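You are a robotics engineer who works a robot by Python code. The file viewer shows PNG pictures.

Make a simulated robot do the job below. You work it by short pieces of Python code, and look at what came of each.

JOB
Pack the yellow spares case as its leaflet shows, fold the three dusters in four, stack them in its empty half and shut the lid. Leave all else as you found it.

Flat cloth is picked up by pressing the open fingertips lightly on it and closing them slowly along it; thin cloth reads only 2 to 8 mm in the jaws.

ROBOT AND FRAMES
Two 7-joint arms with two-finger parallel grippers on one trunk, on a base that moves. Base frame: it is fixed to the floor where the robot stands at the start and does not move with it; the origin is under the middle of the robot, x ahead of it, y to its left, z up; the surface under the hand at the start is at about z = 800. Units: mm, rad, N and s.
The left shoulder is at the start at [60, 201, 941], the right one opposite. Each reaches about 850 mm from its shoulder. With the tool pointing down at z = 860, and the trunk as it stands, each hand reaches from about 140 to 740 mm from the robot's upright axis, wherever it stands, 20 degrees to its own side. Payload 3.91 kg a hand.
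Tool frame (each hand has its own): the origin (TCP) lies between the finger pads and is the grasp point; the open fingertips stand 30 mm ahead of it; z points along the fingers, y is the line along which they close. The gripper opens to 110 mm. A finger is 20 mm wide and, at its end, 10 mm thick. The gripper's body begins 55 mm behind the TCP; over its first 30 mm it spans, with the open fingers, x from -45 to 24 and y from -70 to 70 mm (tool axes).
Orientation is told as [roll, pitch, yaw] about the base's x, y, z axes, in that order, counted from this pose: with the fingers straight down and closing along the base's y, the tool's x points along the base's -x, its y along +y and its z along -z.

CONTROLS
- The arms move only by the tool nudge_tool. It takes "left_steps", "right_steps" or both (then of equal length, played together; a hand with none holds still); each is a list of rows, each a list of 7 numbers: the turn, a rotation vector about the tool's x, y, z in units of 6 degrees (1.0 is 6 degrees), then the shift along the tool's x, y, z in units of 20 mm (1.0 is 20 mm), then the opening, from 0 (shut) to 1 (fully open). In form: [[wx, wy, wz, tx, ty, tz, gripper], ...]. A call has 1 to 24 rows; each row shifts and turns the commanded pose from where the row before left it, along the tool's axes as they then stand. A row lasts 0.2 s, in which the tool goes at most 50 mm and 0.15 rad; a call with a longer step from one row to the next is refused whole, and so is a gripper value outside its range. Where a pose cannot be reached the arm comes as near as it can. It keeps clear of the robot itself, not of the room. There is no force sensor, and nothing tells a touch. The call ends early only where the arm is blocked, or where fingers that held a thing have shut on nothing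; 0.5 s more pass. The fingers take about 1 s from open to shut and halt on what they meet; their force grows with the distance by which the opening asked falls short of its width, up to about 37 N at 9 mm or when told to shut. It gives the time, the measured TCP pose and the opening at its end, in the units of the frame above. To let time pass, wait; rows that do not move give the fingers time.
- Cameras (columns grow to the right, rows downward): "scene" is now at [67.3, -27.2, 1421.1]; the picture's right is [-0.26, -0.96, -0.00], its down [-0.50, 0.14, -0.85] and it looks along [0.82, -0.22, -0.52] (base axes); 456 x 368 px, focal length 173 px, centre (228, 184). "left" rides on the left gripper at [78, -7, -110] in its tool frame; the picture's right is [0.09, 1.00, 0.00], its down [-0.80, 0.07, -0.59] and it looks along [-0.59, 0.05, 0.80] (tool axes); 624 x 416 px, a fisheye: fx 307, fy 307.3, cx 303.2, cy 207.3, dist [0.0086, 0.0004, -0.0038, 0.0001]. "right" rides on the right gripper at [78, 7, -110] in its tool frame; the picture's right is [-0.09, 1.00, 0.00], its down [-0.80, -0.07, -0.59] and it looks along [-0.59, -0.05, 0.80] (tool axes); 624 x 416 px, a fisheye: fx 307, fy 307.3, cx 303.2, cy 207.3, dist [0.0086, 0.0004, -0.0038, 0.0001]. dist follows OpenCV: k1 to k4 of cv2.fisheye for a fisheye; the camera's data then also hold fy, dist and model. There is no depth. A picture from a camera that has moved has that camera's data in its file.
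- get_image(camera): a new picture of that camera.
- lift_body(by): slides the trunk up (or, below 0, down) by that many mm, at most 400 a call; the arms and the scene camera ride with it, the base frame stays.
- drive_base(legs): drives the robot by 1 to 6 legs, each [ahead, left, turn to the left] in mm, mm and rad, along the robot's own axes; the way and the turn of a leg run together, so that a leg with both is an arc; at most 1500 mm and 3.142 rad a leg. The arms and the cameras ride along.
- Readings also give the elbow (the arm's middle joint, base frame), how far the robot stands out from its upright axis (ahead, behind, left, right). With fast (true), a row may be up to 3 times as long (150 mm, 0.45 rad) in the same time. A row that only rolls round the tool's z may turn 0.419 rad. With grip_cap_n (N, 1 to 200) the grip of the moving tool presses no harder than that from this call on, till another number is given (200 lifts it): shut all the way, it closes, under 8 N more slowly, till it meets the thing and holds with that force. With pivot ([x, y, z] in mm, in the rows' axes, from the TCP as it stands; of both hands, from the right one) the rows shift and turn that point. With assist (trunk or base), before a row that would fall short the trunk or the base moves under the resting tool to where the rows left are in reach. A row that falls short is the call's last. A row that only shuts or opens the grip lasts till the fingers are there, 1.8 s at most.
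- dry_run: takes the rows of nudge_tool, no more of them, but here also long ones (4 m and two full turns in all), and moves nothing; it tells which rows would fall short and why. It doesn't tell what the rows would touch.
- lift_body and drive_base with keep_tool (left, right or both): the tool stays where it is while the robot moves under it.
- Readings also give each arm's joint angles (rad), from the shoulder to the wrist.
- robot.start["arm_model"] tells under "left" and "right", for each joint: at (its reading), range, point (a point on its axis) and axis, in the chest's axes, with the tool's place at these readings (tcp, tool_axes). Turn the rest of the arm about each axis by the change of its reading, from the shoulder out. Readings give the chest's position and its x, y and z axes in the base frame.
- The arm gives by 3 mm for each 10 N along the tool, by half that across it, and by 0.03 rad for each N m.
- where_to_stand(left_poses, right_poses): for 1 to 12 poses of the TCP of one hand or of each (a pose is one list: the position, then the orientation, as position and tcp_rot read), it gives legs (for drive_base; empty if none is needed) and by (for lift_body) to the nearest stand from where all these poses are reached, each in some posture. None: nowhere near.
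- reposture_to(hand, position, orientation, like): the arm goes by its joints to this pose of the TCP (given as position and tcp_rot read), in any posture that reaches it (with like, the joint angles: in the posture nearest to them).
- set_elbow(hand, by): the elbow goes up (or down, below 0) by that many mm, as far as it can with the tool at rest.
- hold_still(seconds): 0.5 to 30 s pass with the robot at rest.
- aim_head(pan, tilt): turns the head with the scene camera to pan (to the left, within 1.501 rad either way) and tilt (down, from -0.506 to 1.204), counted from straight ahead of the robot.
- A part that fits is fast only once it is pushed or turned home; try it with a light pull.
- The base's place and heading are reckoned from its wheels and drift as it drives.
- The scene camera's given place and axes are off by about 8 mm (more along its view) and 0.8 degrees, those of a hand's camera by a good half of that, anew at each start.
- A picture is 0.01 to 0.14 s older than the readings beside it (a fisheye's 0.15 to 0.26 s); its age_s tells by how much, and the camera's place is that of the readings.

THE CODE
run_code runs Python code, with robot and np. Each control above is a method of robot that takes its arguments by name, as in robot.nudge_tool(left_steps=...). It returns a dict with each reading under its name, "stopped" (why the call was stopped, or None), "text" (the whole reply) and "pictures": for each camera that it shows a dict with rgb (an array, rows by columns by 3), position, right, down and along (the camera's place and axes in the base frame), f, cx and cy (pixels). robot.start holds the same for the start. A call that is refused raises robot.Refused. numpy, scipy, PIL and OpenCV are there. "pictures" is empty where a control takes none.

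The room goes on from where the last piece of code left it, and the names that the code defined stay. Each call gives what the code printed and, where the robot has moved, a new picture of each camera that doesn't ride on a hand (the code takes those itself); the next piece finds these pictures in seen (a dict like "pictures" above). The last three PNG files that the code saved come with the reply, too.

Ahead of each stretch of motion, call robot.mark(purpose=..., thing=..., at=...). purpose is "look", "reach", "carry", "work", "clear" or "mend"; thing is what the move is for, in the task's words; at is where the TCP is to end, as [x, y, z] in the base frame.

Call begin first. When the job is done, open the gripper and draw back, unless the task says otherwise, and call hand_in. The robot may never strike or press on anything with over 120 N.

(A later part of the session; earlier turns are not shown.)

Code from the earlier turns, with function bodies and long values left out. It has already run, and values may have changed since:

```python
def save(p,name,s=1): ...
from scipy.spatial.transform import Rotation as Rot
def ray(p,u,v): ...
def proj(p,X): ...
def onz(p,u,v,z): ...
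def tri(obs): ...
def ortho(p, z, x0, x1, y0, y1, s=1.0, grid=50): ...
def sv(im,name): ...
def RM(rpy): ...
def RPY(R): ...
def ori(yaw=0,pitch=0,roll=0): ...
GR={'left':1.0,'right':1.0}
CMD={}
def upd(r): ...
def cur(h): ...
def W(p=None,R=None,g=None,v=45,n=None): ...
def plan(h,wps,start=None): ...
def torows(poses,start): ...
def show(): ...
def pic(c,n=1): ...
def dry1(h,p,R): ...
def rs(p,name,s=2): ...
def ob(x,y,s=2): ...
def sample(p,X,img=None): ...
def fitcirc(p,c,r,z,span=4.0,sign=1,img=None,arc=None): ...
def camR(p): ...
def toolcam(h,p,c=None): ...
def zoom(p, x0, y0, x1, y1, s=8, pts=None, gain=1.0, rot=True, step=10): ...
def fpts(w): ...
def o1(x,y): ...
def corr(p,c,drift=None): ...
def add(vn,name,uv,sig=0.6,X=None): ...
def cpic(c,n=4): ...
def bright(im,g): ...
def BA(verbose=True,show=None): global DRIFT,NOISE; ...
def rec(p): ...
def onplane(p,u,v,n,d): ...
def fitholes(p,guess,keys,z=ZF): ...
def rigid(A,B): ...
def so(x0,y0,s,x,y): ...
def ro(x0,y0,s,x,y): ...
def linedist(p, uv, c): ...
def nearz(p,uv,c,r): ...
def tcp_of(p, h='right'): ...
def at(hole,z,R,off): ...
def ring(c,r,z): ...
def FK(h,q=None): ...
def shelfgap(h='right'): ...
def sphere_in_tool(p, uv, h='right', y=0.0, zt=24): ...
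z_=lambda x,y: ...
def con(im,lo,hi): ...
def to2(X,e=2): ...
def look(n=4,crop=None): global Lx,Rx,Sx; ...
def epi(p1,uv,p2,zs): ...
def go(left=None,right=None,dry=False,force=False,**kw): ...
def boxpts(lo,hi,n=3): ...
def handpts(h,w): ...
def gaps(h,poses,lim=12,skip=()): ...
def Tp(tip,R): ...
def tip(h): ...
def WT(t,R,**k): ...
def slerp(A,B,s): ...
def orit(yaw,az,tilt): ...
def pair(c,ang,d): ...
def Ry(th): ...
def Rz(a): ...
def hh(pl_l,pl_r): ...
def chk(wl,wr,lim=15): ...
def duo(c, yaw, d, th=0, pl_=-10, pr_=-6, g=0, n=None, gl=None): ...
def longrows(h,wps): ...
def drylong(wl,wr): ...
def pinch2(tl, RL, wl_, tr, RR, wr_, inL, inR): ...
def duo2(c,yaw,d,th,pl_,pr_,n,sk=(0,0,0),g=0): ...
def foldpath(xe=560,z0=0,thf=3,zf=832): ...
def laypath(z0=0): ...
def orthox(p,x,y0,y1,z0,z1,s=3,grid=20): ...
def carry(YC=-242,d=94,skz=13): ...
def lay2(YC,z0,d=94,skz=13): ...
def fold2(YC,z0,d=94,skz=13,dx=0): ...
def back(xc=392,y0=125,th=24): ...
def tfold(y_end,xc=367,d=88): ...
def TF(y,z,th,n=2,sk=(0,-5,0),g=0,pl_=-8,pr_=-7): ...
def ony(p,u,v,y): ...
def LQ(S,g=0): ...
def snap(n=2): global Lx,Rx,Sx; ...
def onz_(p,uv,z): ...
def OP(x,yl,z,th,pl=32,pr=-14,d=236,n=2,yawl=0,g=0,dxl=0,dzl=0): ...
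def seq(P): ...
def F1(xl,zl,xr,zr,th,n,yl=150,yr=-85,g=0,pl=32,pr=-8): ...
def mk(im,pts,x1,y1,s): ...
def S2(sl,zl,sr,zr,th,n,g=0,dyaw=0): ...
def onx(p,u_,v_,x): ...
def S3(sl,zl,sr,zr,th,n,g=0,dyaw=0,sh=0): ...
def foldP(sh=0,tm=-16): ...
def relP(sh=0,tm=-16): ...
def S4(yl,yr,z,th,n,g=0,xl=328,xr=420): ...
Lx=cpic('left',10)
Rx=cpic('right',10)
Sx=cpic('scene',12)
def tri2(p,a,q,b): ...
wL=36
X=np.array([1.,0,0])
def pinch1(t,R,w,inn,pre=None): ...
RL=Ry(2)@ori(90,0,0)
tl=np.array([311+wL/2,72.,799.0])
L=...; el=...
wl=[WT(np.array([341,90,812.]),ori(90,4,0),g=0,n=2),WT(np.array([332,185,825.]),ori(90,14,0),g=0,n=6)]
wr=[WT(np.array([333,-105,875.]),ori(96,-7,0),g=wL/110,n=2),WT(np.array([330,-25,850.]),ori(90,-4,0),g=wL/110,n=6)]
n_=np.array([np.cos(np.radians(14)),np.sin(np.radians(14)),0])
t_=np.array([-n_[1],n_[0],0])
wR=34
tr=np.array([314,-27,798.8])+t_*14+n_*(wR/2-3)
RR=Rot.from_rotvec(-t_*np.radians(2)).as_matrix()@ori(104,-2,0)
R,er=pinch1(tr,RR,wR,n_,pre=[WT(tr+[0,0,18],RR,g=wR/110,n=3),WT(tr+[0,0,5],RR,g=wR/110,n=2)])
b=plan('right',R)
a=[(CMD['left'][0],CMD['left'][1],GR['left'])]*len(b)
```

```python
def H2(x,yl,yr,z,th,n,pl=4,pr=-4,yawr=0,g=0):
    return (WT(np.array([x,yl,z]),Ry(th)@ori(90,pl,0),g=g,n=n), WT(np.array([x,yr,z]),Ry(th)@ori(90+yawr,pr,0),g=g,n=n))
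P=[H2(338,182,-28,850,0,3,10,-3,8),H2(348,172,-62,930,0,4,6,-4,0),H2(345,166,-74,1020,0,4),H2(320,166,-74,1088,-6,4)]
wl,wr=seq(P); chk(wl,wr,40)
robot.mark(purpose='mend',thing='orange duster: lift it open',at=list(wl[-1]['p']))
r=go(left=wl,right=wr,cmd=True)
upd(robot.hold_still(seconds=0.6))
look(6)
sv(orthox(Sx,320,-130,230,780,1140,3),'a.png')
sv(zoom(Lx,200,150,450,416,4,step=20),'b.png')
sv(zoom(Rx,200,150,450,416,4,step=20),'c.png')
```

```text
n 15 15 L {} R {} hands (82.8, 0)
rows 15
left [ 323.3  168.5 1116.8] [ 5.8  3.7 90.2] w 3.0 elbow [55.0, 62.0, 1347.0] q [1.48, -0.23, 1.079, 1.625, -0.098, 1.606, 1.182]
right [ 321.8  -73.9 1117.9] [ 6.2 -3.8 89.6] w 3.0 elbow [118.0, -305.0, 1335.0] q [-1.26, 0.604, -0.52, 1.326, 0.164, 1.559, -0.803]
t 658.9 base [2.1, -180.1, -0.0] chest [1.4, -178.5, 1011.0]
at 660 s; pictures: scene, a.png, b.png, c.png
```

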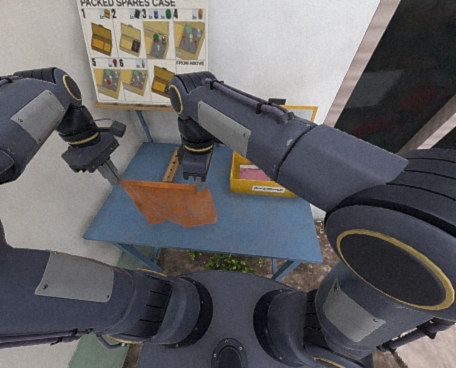

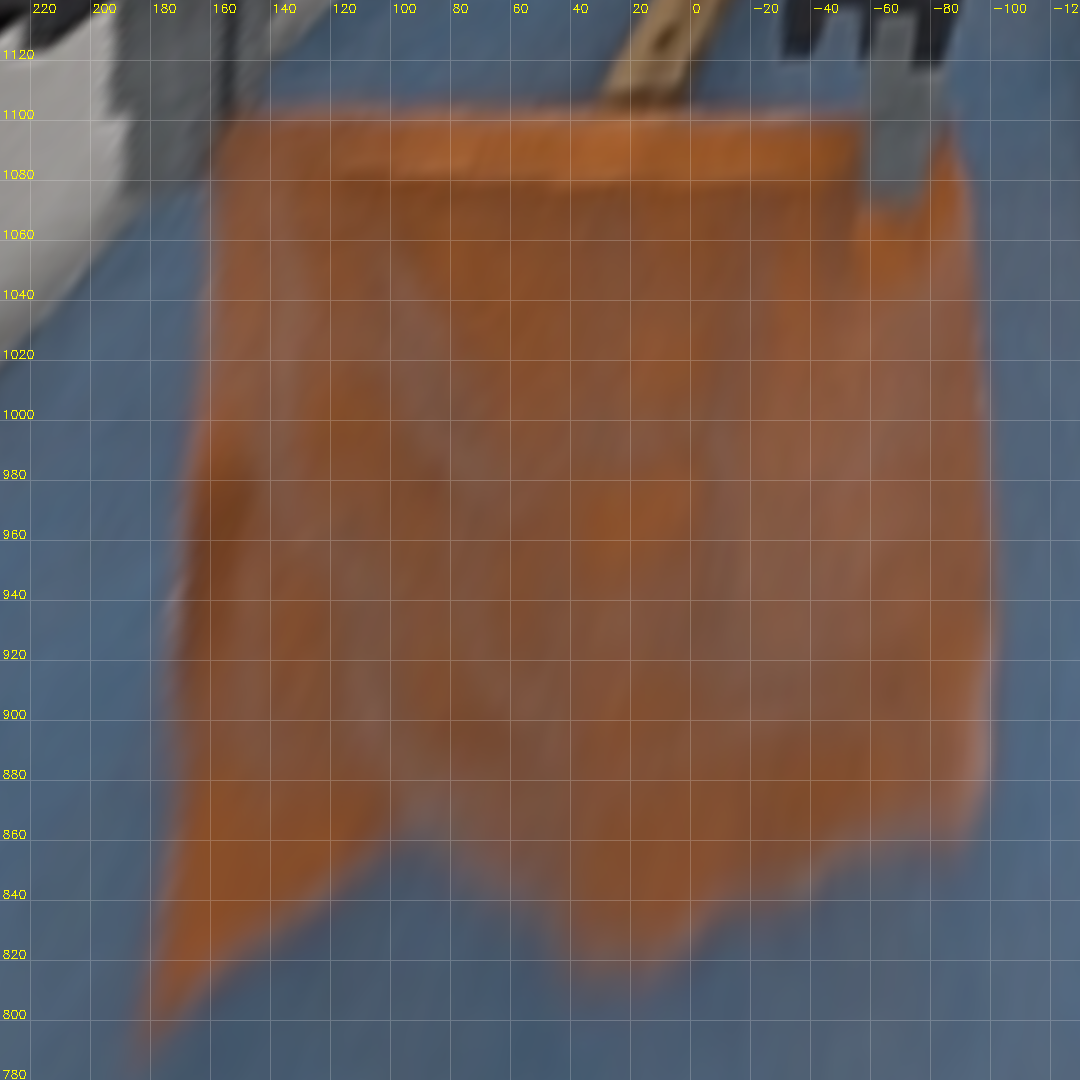

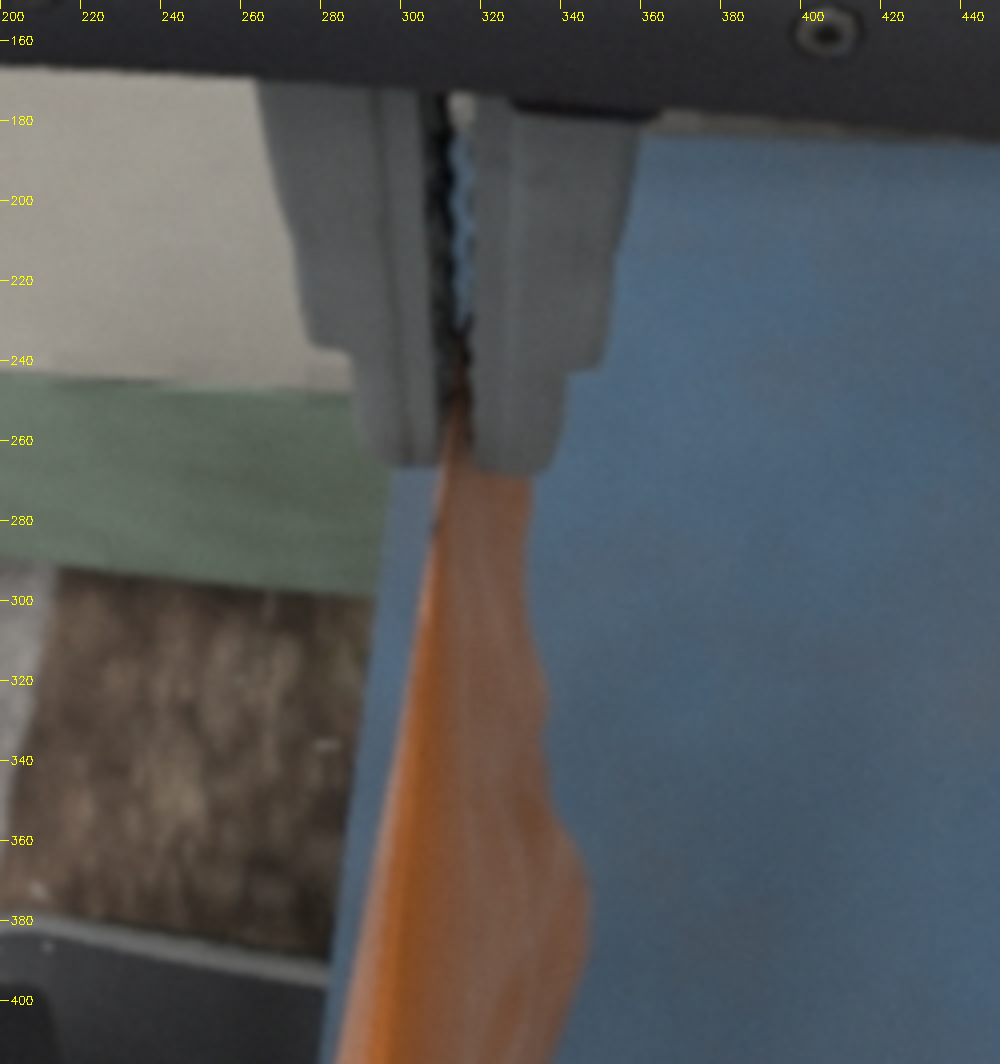

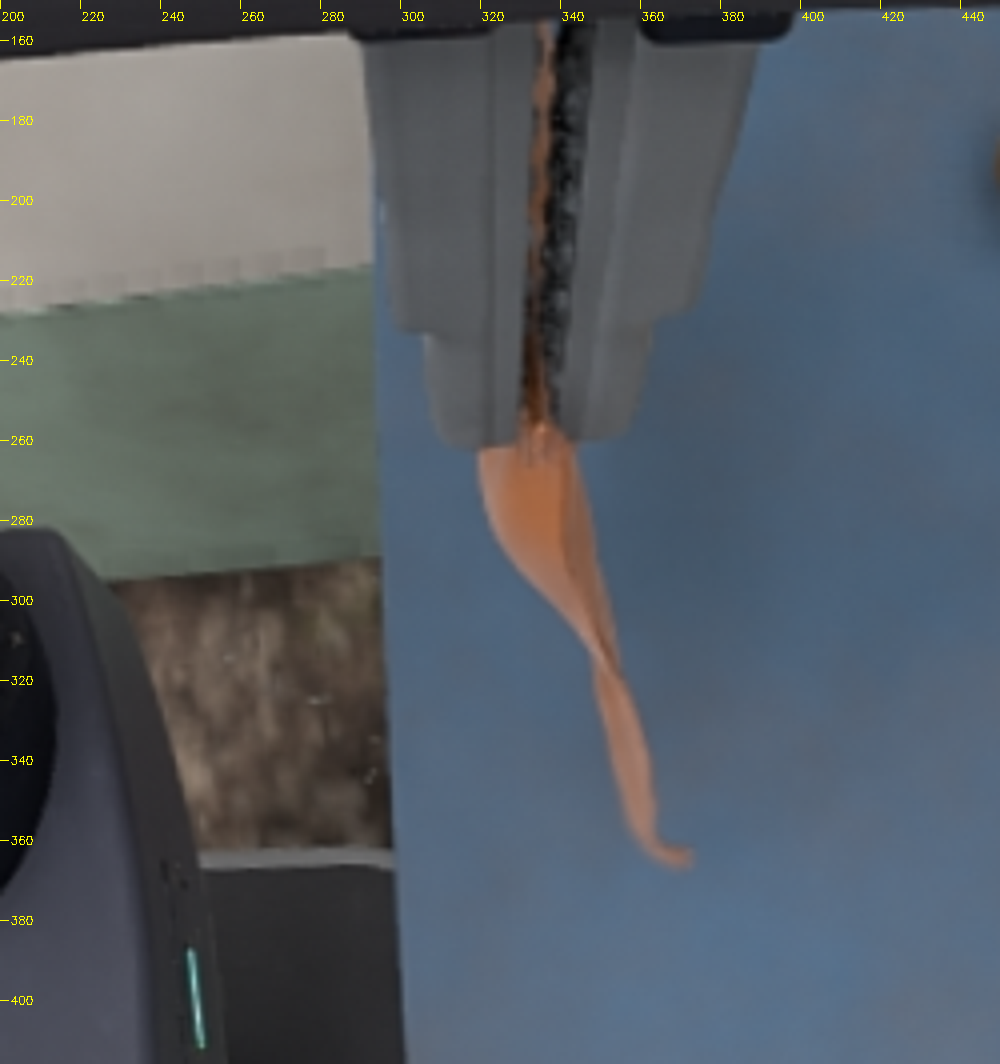

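```python
P=[H2(270,150,-90,1078,-8,2),H2(232,138,-102,1060,-8,2),H2(224,138,-102,1006,-8,3),H2(295,143,-97,972,-8,4),H2(410,151,-89,914,-8,6),H2(490,152,-88,886,-8,4),H2(525,152,-88,878,-6,3)]
wl,wr=seq(P); chk(wl,wr,40)
robot.mark(purpose='mend',thing='orange duster: lay it out flat',at=list(wl[-1]['p']))
r=go(left=wl,right=wr,cmd=True)
upd(robot.hold_still(seconds=0.5))
look(4)
sv(ortho(Sx,801,230,600,-170,230,2.6,20),'a.png')
sv(zoom(Lx,0,100,450,416,2,step=20),'b.png')
sv(zoom(Rx,0,100,450,416,2,step=20),'c.png')
print(tip('left'),tip('right'))
```

```text
n 24 24 L {('wrist', 'shelf'): (39.8, 23)} R {('finger', 'caseF'): (34.7, 23), ('finger', 'caseL'): (34.3, 23)} hands (101.0, 0)
rows 24
left [528.7 155.3 906.5] [ 6.   3.8 90.3] w 3.0 elbow [253.0, 257.0, 1161.0] q [0.735, 0.855, 0.958, 1.302, -0.942, 1.492, 1.855]
right [526.3 -88.2 907. ] [ 6.2 -3.9 89.8] w 3.0 elbow [282.0, -233.0, 1218.0] q [-0.761, 1.138, -0.466, 1.009, 0.237, 1.292, -1.15]
t 665.5 base [2.1, -180.1, -0.0] chest [2.7, -178.0, 1011.4]
[525.6 153.3 876.8] [523.1 -86.2 877.2]
at 666 s; pictures: scene, a.png, b.png, c.png
```

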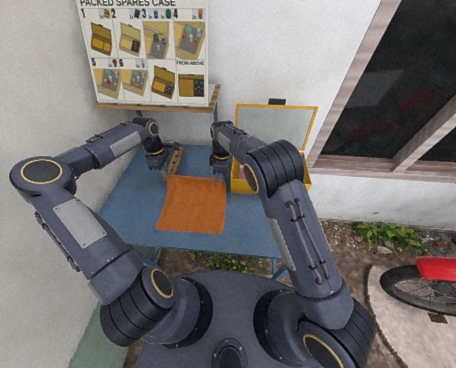

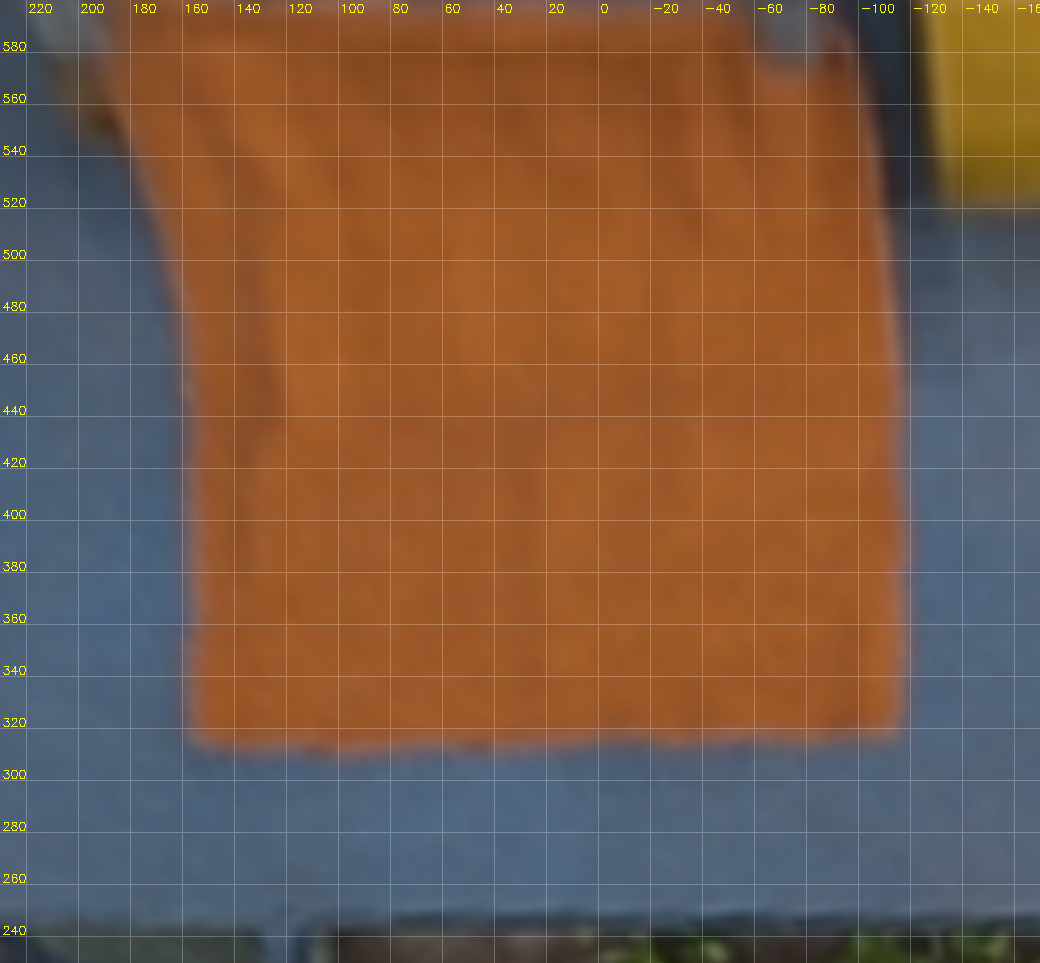

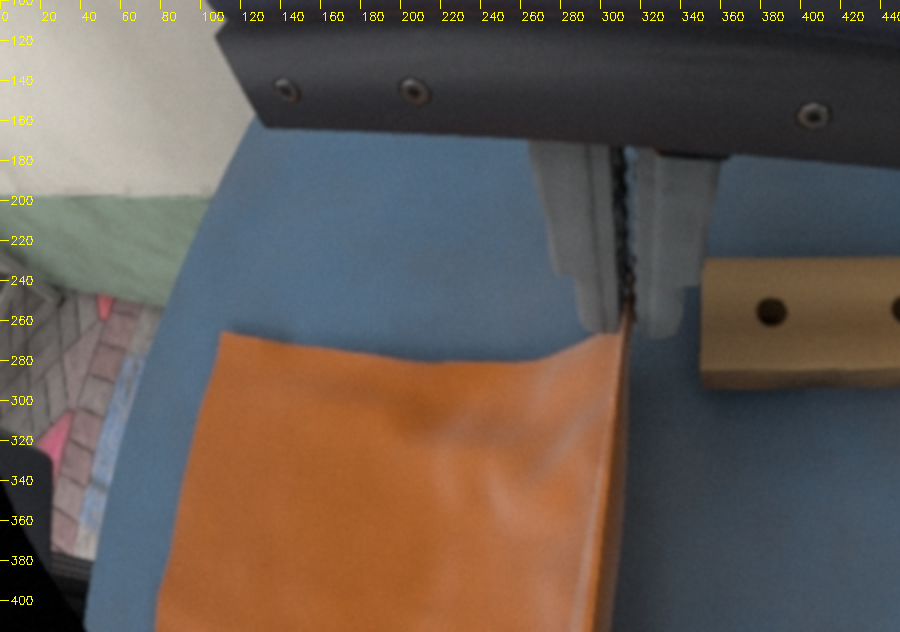

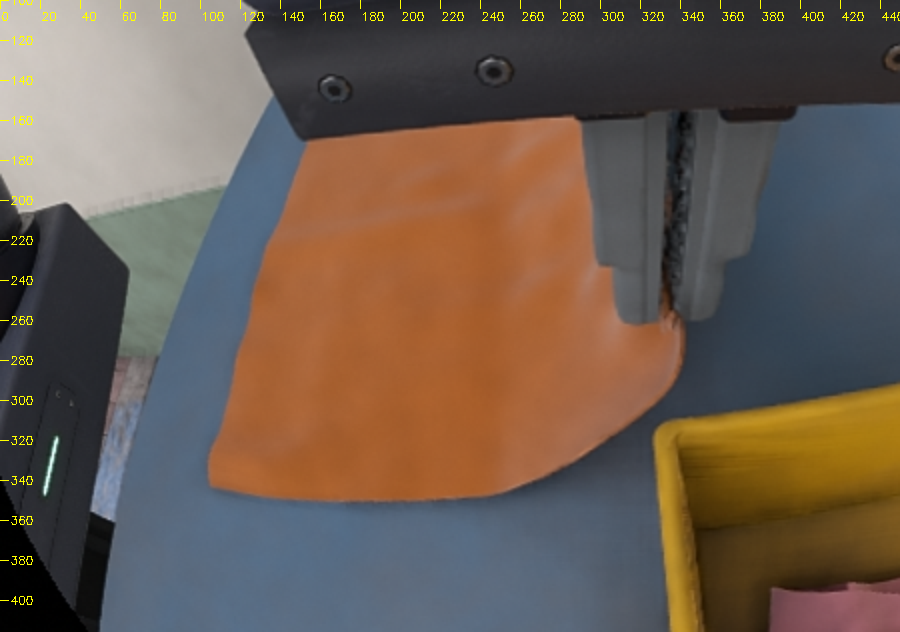

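```python
print('L corner',onz(Lx,*o1(110.5,266),801),'edge',onz(Lx,*o1(200,280),801))
print('R corner',onz(Rx,*o1(104,343),801),'edge',onz(Rx,*o1(200,351),801))
def F2(xl,zl,xr,zr,th,n,yl=145,yr=-95,g=0):
    return (WT(np.array([xl,yl,zl]),Ry(th)@ori(90,4,0),g=g,n=n), WT(np.array([xr,yr,zr]),Ry(th)@ori(90,-4,0),g=g,n=n))
cl,cr=312+141,315+141; rl,rr=95,89
P=[]
for ph,th,n,f in[(62,3,2,0.2),(90,10,3,0.5),(117,16,3,0.8),(141,18,3,1),(161,16,3,1)]:
    c_,s_=np.cos(np.radians(ph)),np.sin(np.radians(ph)); ex=4 if ph==62 else 0
    P.append(F2(cl+(rl+ex)*c_,801+(rl+ex)*s_,cr+(rr+ex)*c_,801+(rr+ex)*s_,th,n,152-7*f,-88-7*f))
P.append(F2(347,818,355,818,14,2))
wl,wr=seq(P); chk(wl,wr,40)
print([np.round(w['p']+30*w['R'][:,2]) for w in wl]); print([np.round(w['p']+30*w['R'][:,2]) for w in wr])
robot.mark(purpose='work',thing='orange duster: first fold',at=list(wl[-1]['p']))
r=go(left=wl,right=wr,cmd=True)
look(4)
sv(ortho(Lx,803,270,500,-130,230,3,20),'a.png')
sv(np.hstack([zoom(Lx,180,160,480,400,3,step=20,gain=1.2),zoom(Rx,200,150,500,390,3,step=20,gain=1.2)]),'b.png')
sv(ortho(Rx,803,270,500,-130,230,3,20),'c.png')
```

```text
L corner [307.2 156.6 801. ] edge [417.9 156.2 801. ]
R corner [ 313.4 -114.8  801. ] edge [ 414.6 -117.   801. ]
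n 16 16 L {} R {('finger', 'caseF'): (34.9, 1), ('finger', 'caseL'): (34.9, 1)} hands (101.9, 0)
[array([499., 151., 888.]), array([453., 148., 896.]), array([410., 146., 886.]), array([379., 145., 861.]), array([363., 145., 832.]), array([347., 145., 818.])]
[array([500., -89., 883.]), array([456., -92., 890.]), array([416., -94., 880.]), array([387., -95., 857.]), array([372., -95., 830.]), array([355., -95., 818.])]
rows 16
left [340.3 148.1 845.8] [-14.5   3.8  88.8] w 3.0 elbow [78.0, 255.0, 1256.0] q [1.463, 0.415, 1.127, 2.295, -1.124, 0.572, 2.035]
right [345.7 -96.2 846.2] [-14.2  -3.5  91. ] w 3.4 elbow [132.0, -209.0, 1293.0] q [-1.299, 0.918, -0.562, 1.969, 0.18, 0.412, -0.881]
t 669.6 base [2.1, -180.1, -0.0] chest [1.4, -178.0, 1011.4]
at 670 s; pictures: scene, a.png, b.png, c.png
```

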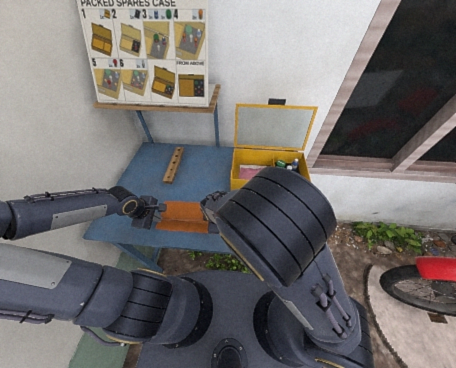

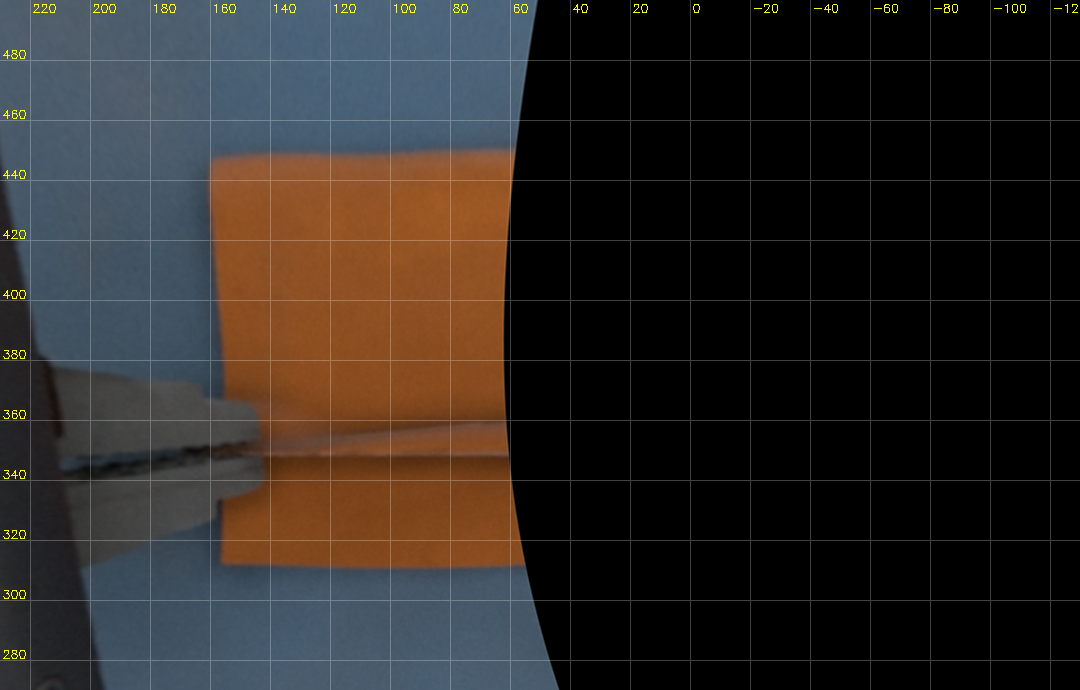

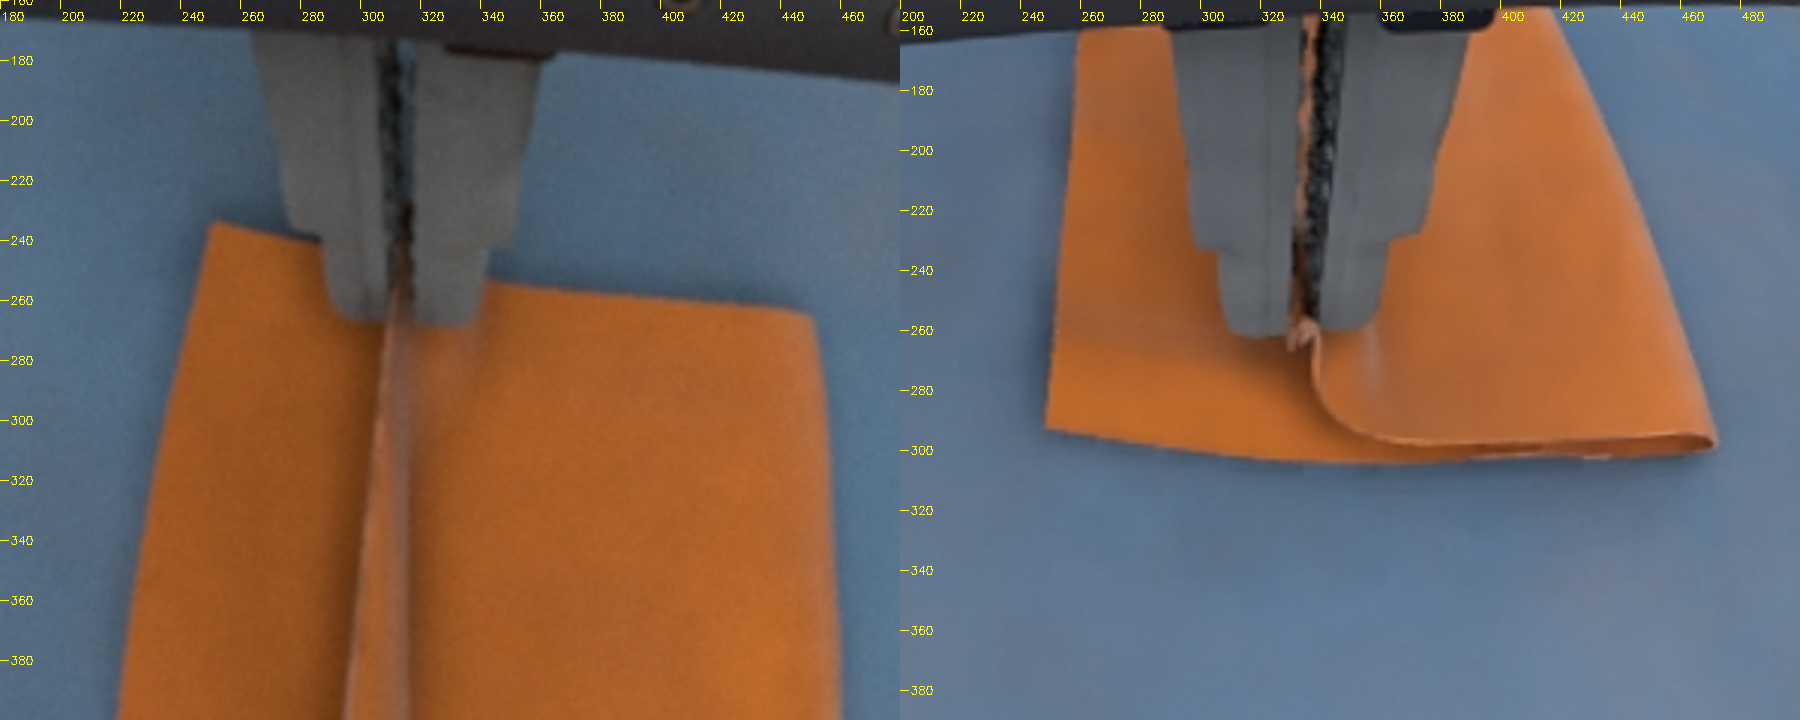

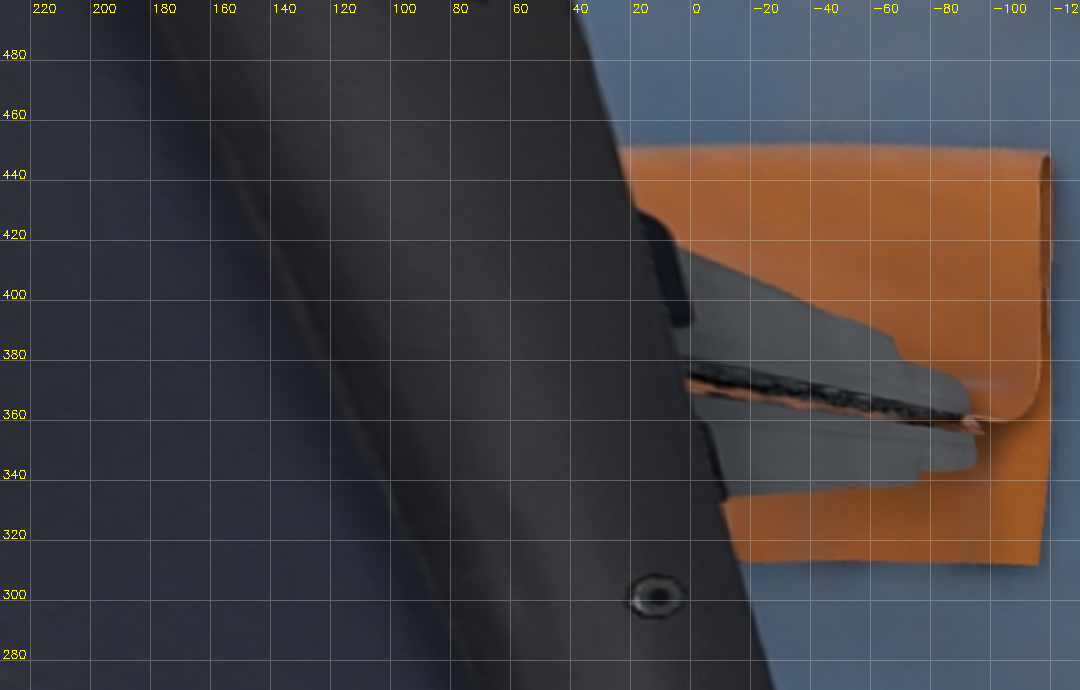

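```python
g=44/110
P=[F2(343,821,350,821,12,2,g=g),F2(343,821,350,821,12,2,g=g),F2(340,850,346,850,6,2,g=g)]
wl,wr=seq(P)
robot.mark(purpose='clear',thing='orange duster: let go of the hem',at=list(wl[-1]['p']))
r=go(left=wl,right=wr,cmd=True)
look(4)
sv(ortho(Lx,803,270,500,-130,230,3,20),'a.png')
sv(np.hstack([zoom(Lx,180,160,480,400,3,step=20,gain=1.2),zoom(Rx,200,150,500,390,3,step=20,gain=1.2)]),'b.png')
sv(ortho(Rx,803,270,500,-130,230,3,20),'c.png')
```

```text
rows 6
left [337.4 148.8 878.7] [-6.   3.9 89.5] w 44.5 elbow [75.0, 246.0, 1264.0] q [1.475, 0.379, 1.248, 2.192, -0.866, 0.831, 1.878]
right [341.4 -95.4 879.2] [-5.9 -3.7 90.4] w 44.5 elbow [141.0, -237.0, 1306.0] q [-1.239, 0.834, -0.541, 1.885, 0.209, 0.651, -0.948]
t 671.3 base [2.1, -180.1, -0.0] chest [1.5, -178.0, 1011.7]
at 671 s; pictures: scene, a.png, b.png, c.png
```

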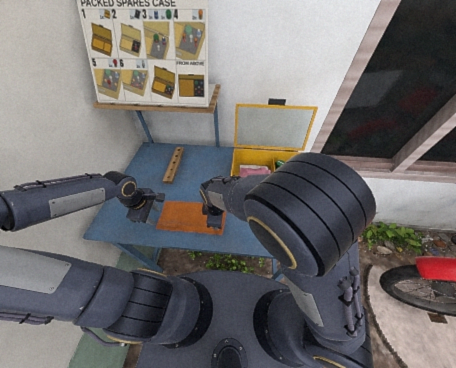

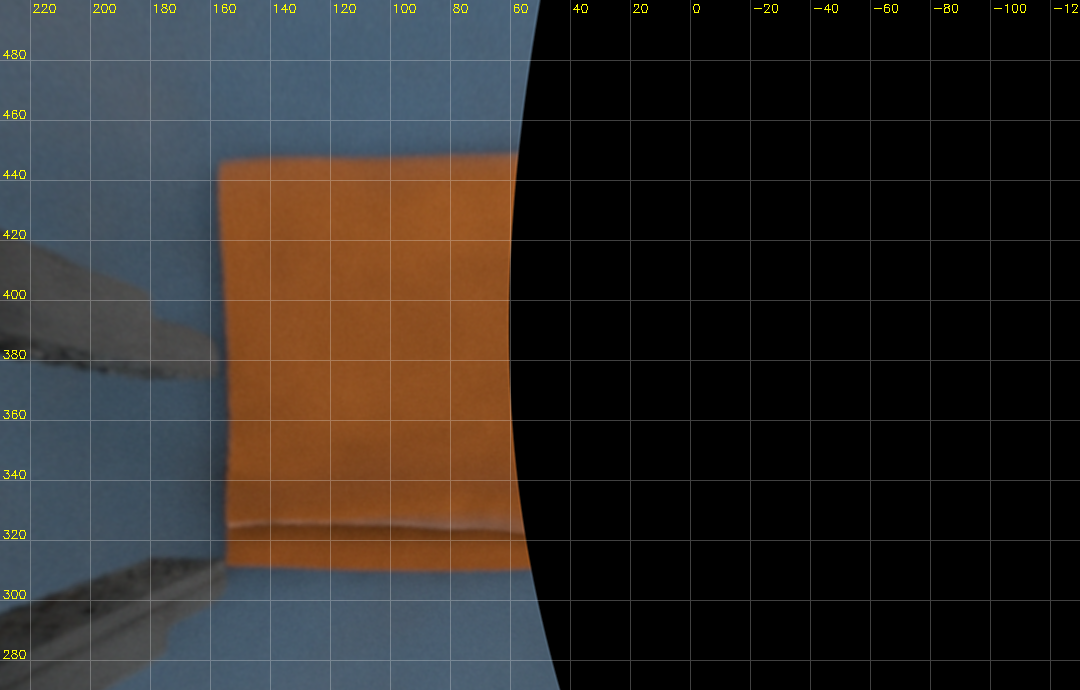

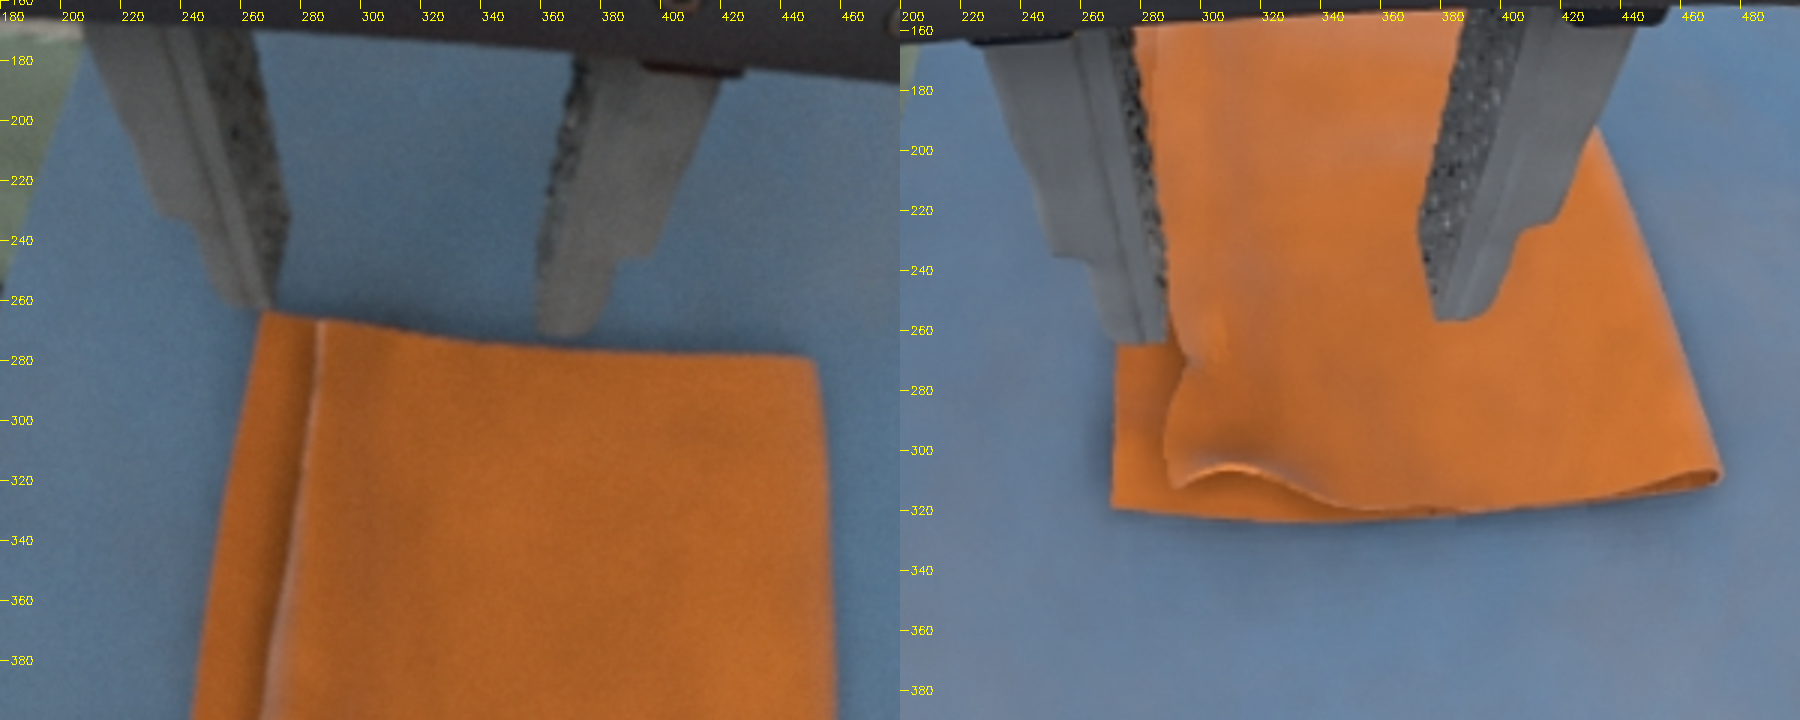

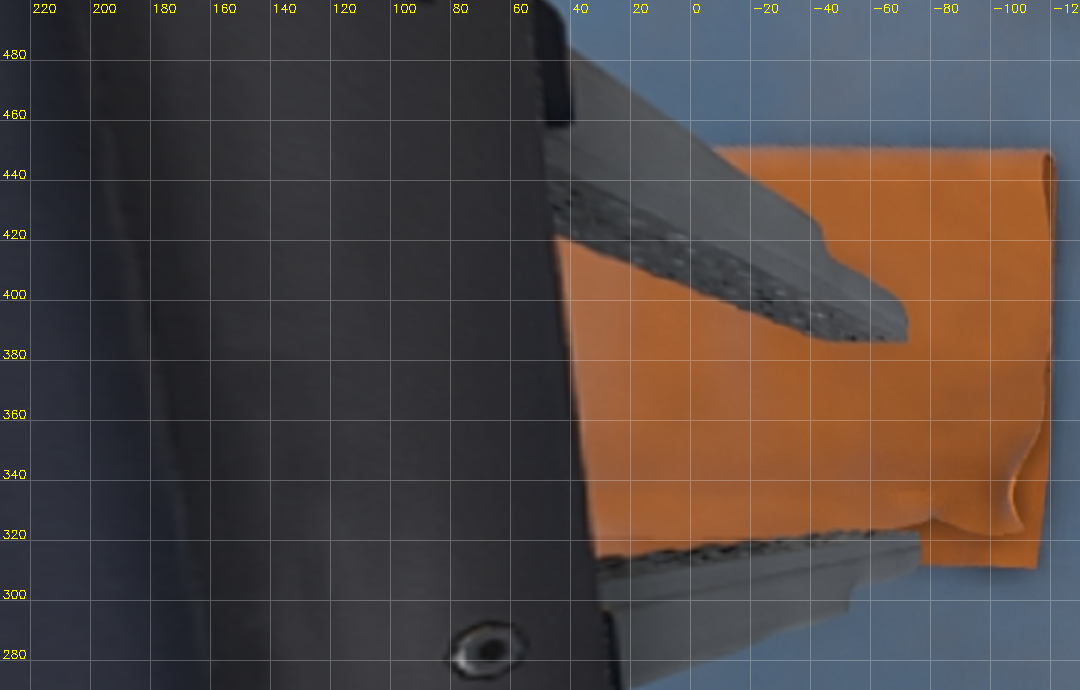

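```python
A=np.array([311.,-116.]); B=np.array([449.,-121.]); u=(B-A)/np.linalg.norm(B-A); v=np.array([-u[1],u[0]]); V=np.r_[v,0]
yw=-1.5
wL,wR=44,38
tl=np.r_[A+u*27+v*(wL/2-5),800.2]; tr=np.r_[B-u*17+v*(wR/2-3.5),800.0]
print(tl,tr)
for pr_ in(-7,-3,0):
  for rl_ in(0,-4):
    RL=ori(yw,-8-(7+pr_),3); RR=ori(180+yw,pr_,rl_)
    L,R,el,er=pinch2(tl,RL,wL,tr,RR,wR,V,V)
    wl=[WT(np.array([330,110,895.]),ori(50,0,0),g=40/110,n=5),WT(np.array([320,60,900.]),ori(14,-8,1),g=40/110,n=5),WT(tl+[0,0,24],RL,g=wL/110,n=7)]
    wr=[WT(np.array([385,-95,895.]),ori(130,-5,0),g=40/110,n=5),WT(np.array([430,-98,900.]),ori(170,-6,0),g=38/110,n=5),WT(tr+[0,0,24],RR,g=wR/110,n=7)]
    print(pr_,rl_); chk(wl+L,wr+R,40)
```

```text
[ 338.6 -100.   800.2] [ 432.6 -104.9  800. ]
-7 0
n 30 30 L {} R {('cam', 'caseF'): (21.4, 20), ('cam', 'caseL'): (16.1, 20)} hands (25.4, 14)
-7 -4
n 30 30 L {} R {('cam', 'caseL'): (13.9, 22), ('cam', 'caseF'): (19.4, 20)} hands (25.3, 15)
-3 0
n 30 30 L {} R {('cam', 'caseF'): (23.9, 20), ('cam', 'caseL'): (23.2, 20)} hands (25.3, 14)
-3 -4
n 30 30 L {} R {('cam', 'caseF'): (21.7, 21), ('cam', 'caseL'): (21.0, 24)} hands (25.7, 15)
0 0
n 30 30 L {} R {('cam', 'caseF'): (28.1, 20), ('cam', 'caseL'): (28.1, 20)} hands (25.6, 14)
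0 -4
n 30 30 L {} R {('cam', 'caseF'): (25.9, 24), ('cam', 'caseL'): (25.9, 24)} hands (26.4, 14)
at 671 s; pictures: none, as the robot has not moved
```

```python
RL=ori(yw,-9,3); RR=ori(180+yw,-5,0)
wl=[WT(np.array([330,110,895.]),ori(50,0,0),g=40/110,n=5),WT(np.array([320,60,900.]),ori(14,-8,1),g=40/110,n=5),WT(tl+[0,0,24],RL,g=wL/110,n=7)]
wr=[WT(np.array([385,-95,895.]),ori(130,-5,0),g=40/110,n=5),WT(np.array([432,-98,900.]),ori(170,-6,0),g=38/110,n=5),WT(tr+[0,0,24],RR,g=wR/110,n=7)]
chk(wl,wr,40)
robot.mark(purpose='reach',thing='orange duster: right end of the strip',at=list(Tp(tl,RL)))
r=go(left=wl,right=wr,cmd=True)
look(4)
pts=[tl+V*wL/2,tl-V*wL/2,tr+V*wR/2,tr-V*wR/2]
sv(mk(ortho(Lx,803,280,470,-160,10,5,10),pts,470,10,5),'b.png')
sv(mk(ortho(Rx,803,280,470,-160,10,5,10),pts,470,10,5),'c.png')
sv(ortho(Sx,803,230,600,-170,230,2.6,20),'a.png')
print(tip('left'),tip('right'))
```

```text
n 17 17 L {} R {} hands (24.7, 14)
rows 17
left [ 334.3 -100.9  851.7] [ 3.1 -9.1 -1.4] w 44.5 elbow [306.0, 166.0, 1195.0] q [0.298, 0.85, 1.011, 2.267, -1.365, 1.164, 1.648]
right [ 433.6 -103.7  853. ] [  0.3  -4.9 178.6] w 38.4 elbow [272.0, -273.0, 1251.0] q [-0.717, 0.983, -0.145, 1.477, -0.138, 0.969, -2.396]
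t 675.2 base [2.1, -180.1, -0.0] chest [2.3, -178.7, 1011.2]
[339.1 -99.4 822.1] [ 431.  -103.8  823.1]
at 675 s; pictures: scene, b.png, c.png, a.png
```

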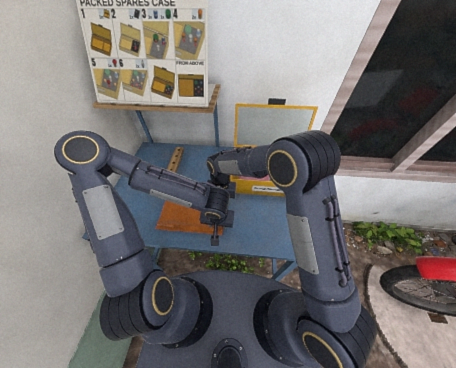

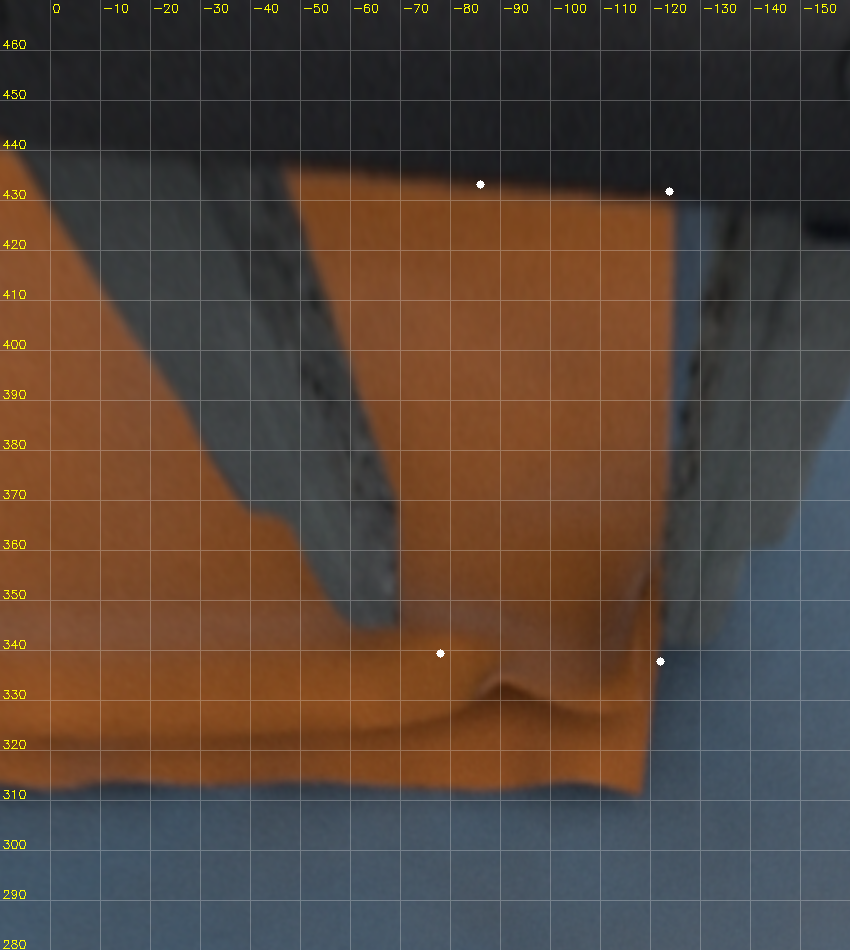

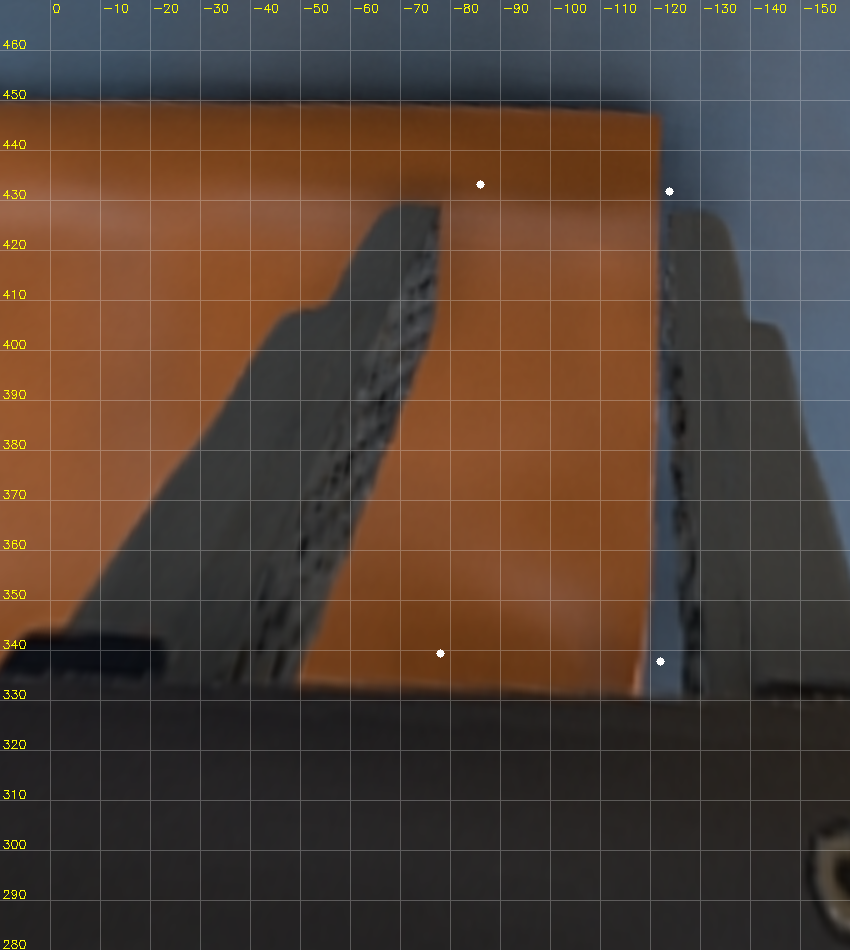

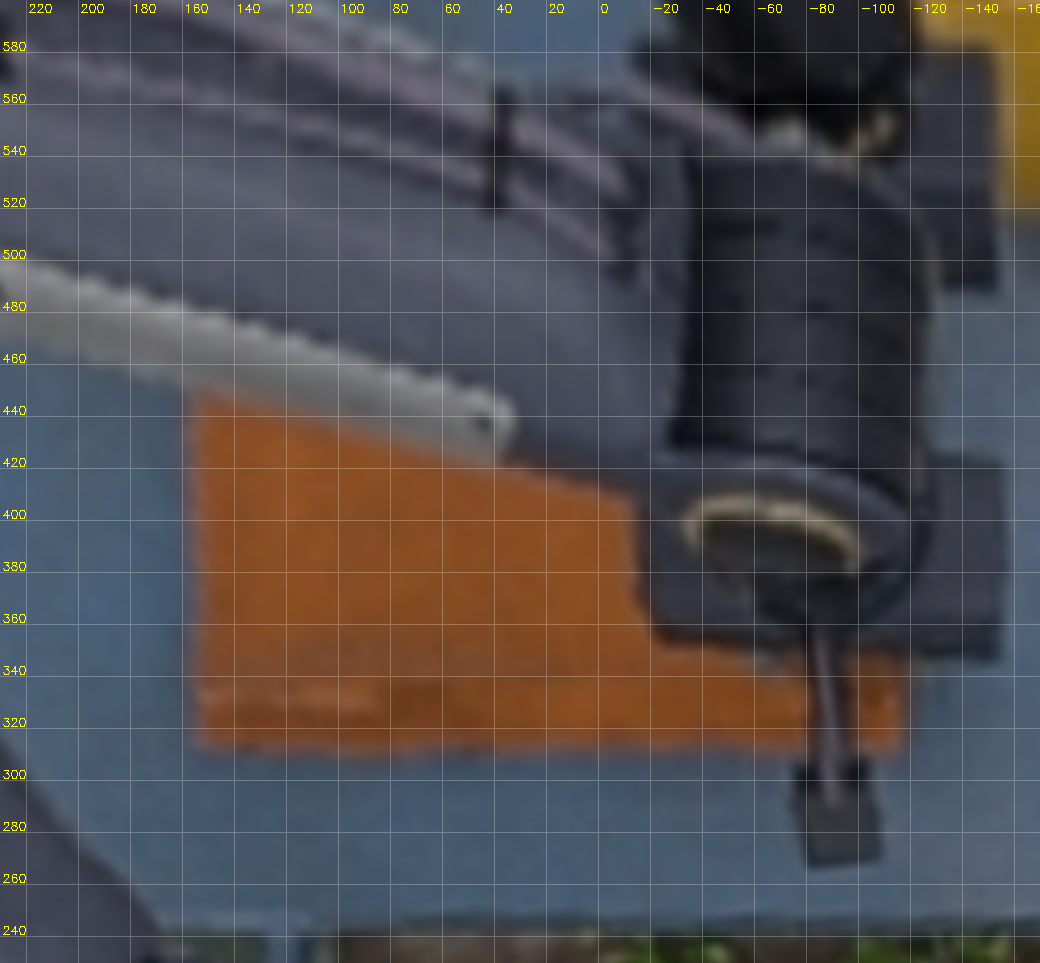

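```python
tl=tl-V*3.5+np.array([1.5,0,0]); tr=tr-V*2+np.array([0.5,0,0])
L,R,el,er=pinch2(tl,RL,wL,tr,RR,wR,V,V)
chk(L,R,40)
robot.mark(purpose='reach',thing='orange duster: pinch the right end',at=list(Tp(el,RL)))
r=go(left=L,right=R,cmd=True)
look(4)
sv(np.hstack([zoom(Lx,150,150,450,380,3,step=20,gain=1.3),zoom(Rx,230,150,530,380,3,step=20,gain=1.3)]),'a.png')
print(tip('left'),tip('right'),el,er)
```

```text
n 13 13 L {} R {('cam', 'caseF'): (22.3, 3), ('cam', 'caseL'): (19.7, 3)} hands (23.7, 0)
rows 13
left [337.  -87.4 833. ] [ 3.  -9.4 -1.8] w 10.3 elbow [307.0, 176.0, 1186.0] q [0.34, 0.873, 0.96, 2.292, -1.452, 1.124, 1.648]
right [434.7 -90.8 832.1] [  0.1  -4.8 178.5] w 4.9 elbow [281.0, -261.0, 1236.0] q [-0.714, 1.047, -0.133, 1.443, -0.143, 0.937, -2.375]
t 677.9 base [2.1, -180.2, -0.0] chest [1.4, -179.3, 1011.9]
[341.9 -86.  803.4] [432.2 -90.8 802.2] [340.7 -84.5 800.2] [433.6 -90.9 800. ]
at 678 s; pictures: scene, a.png
```

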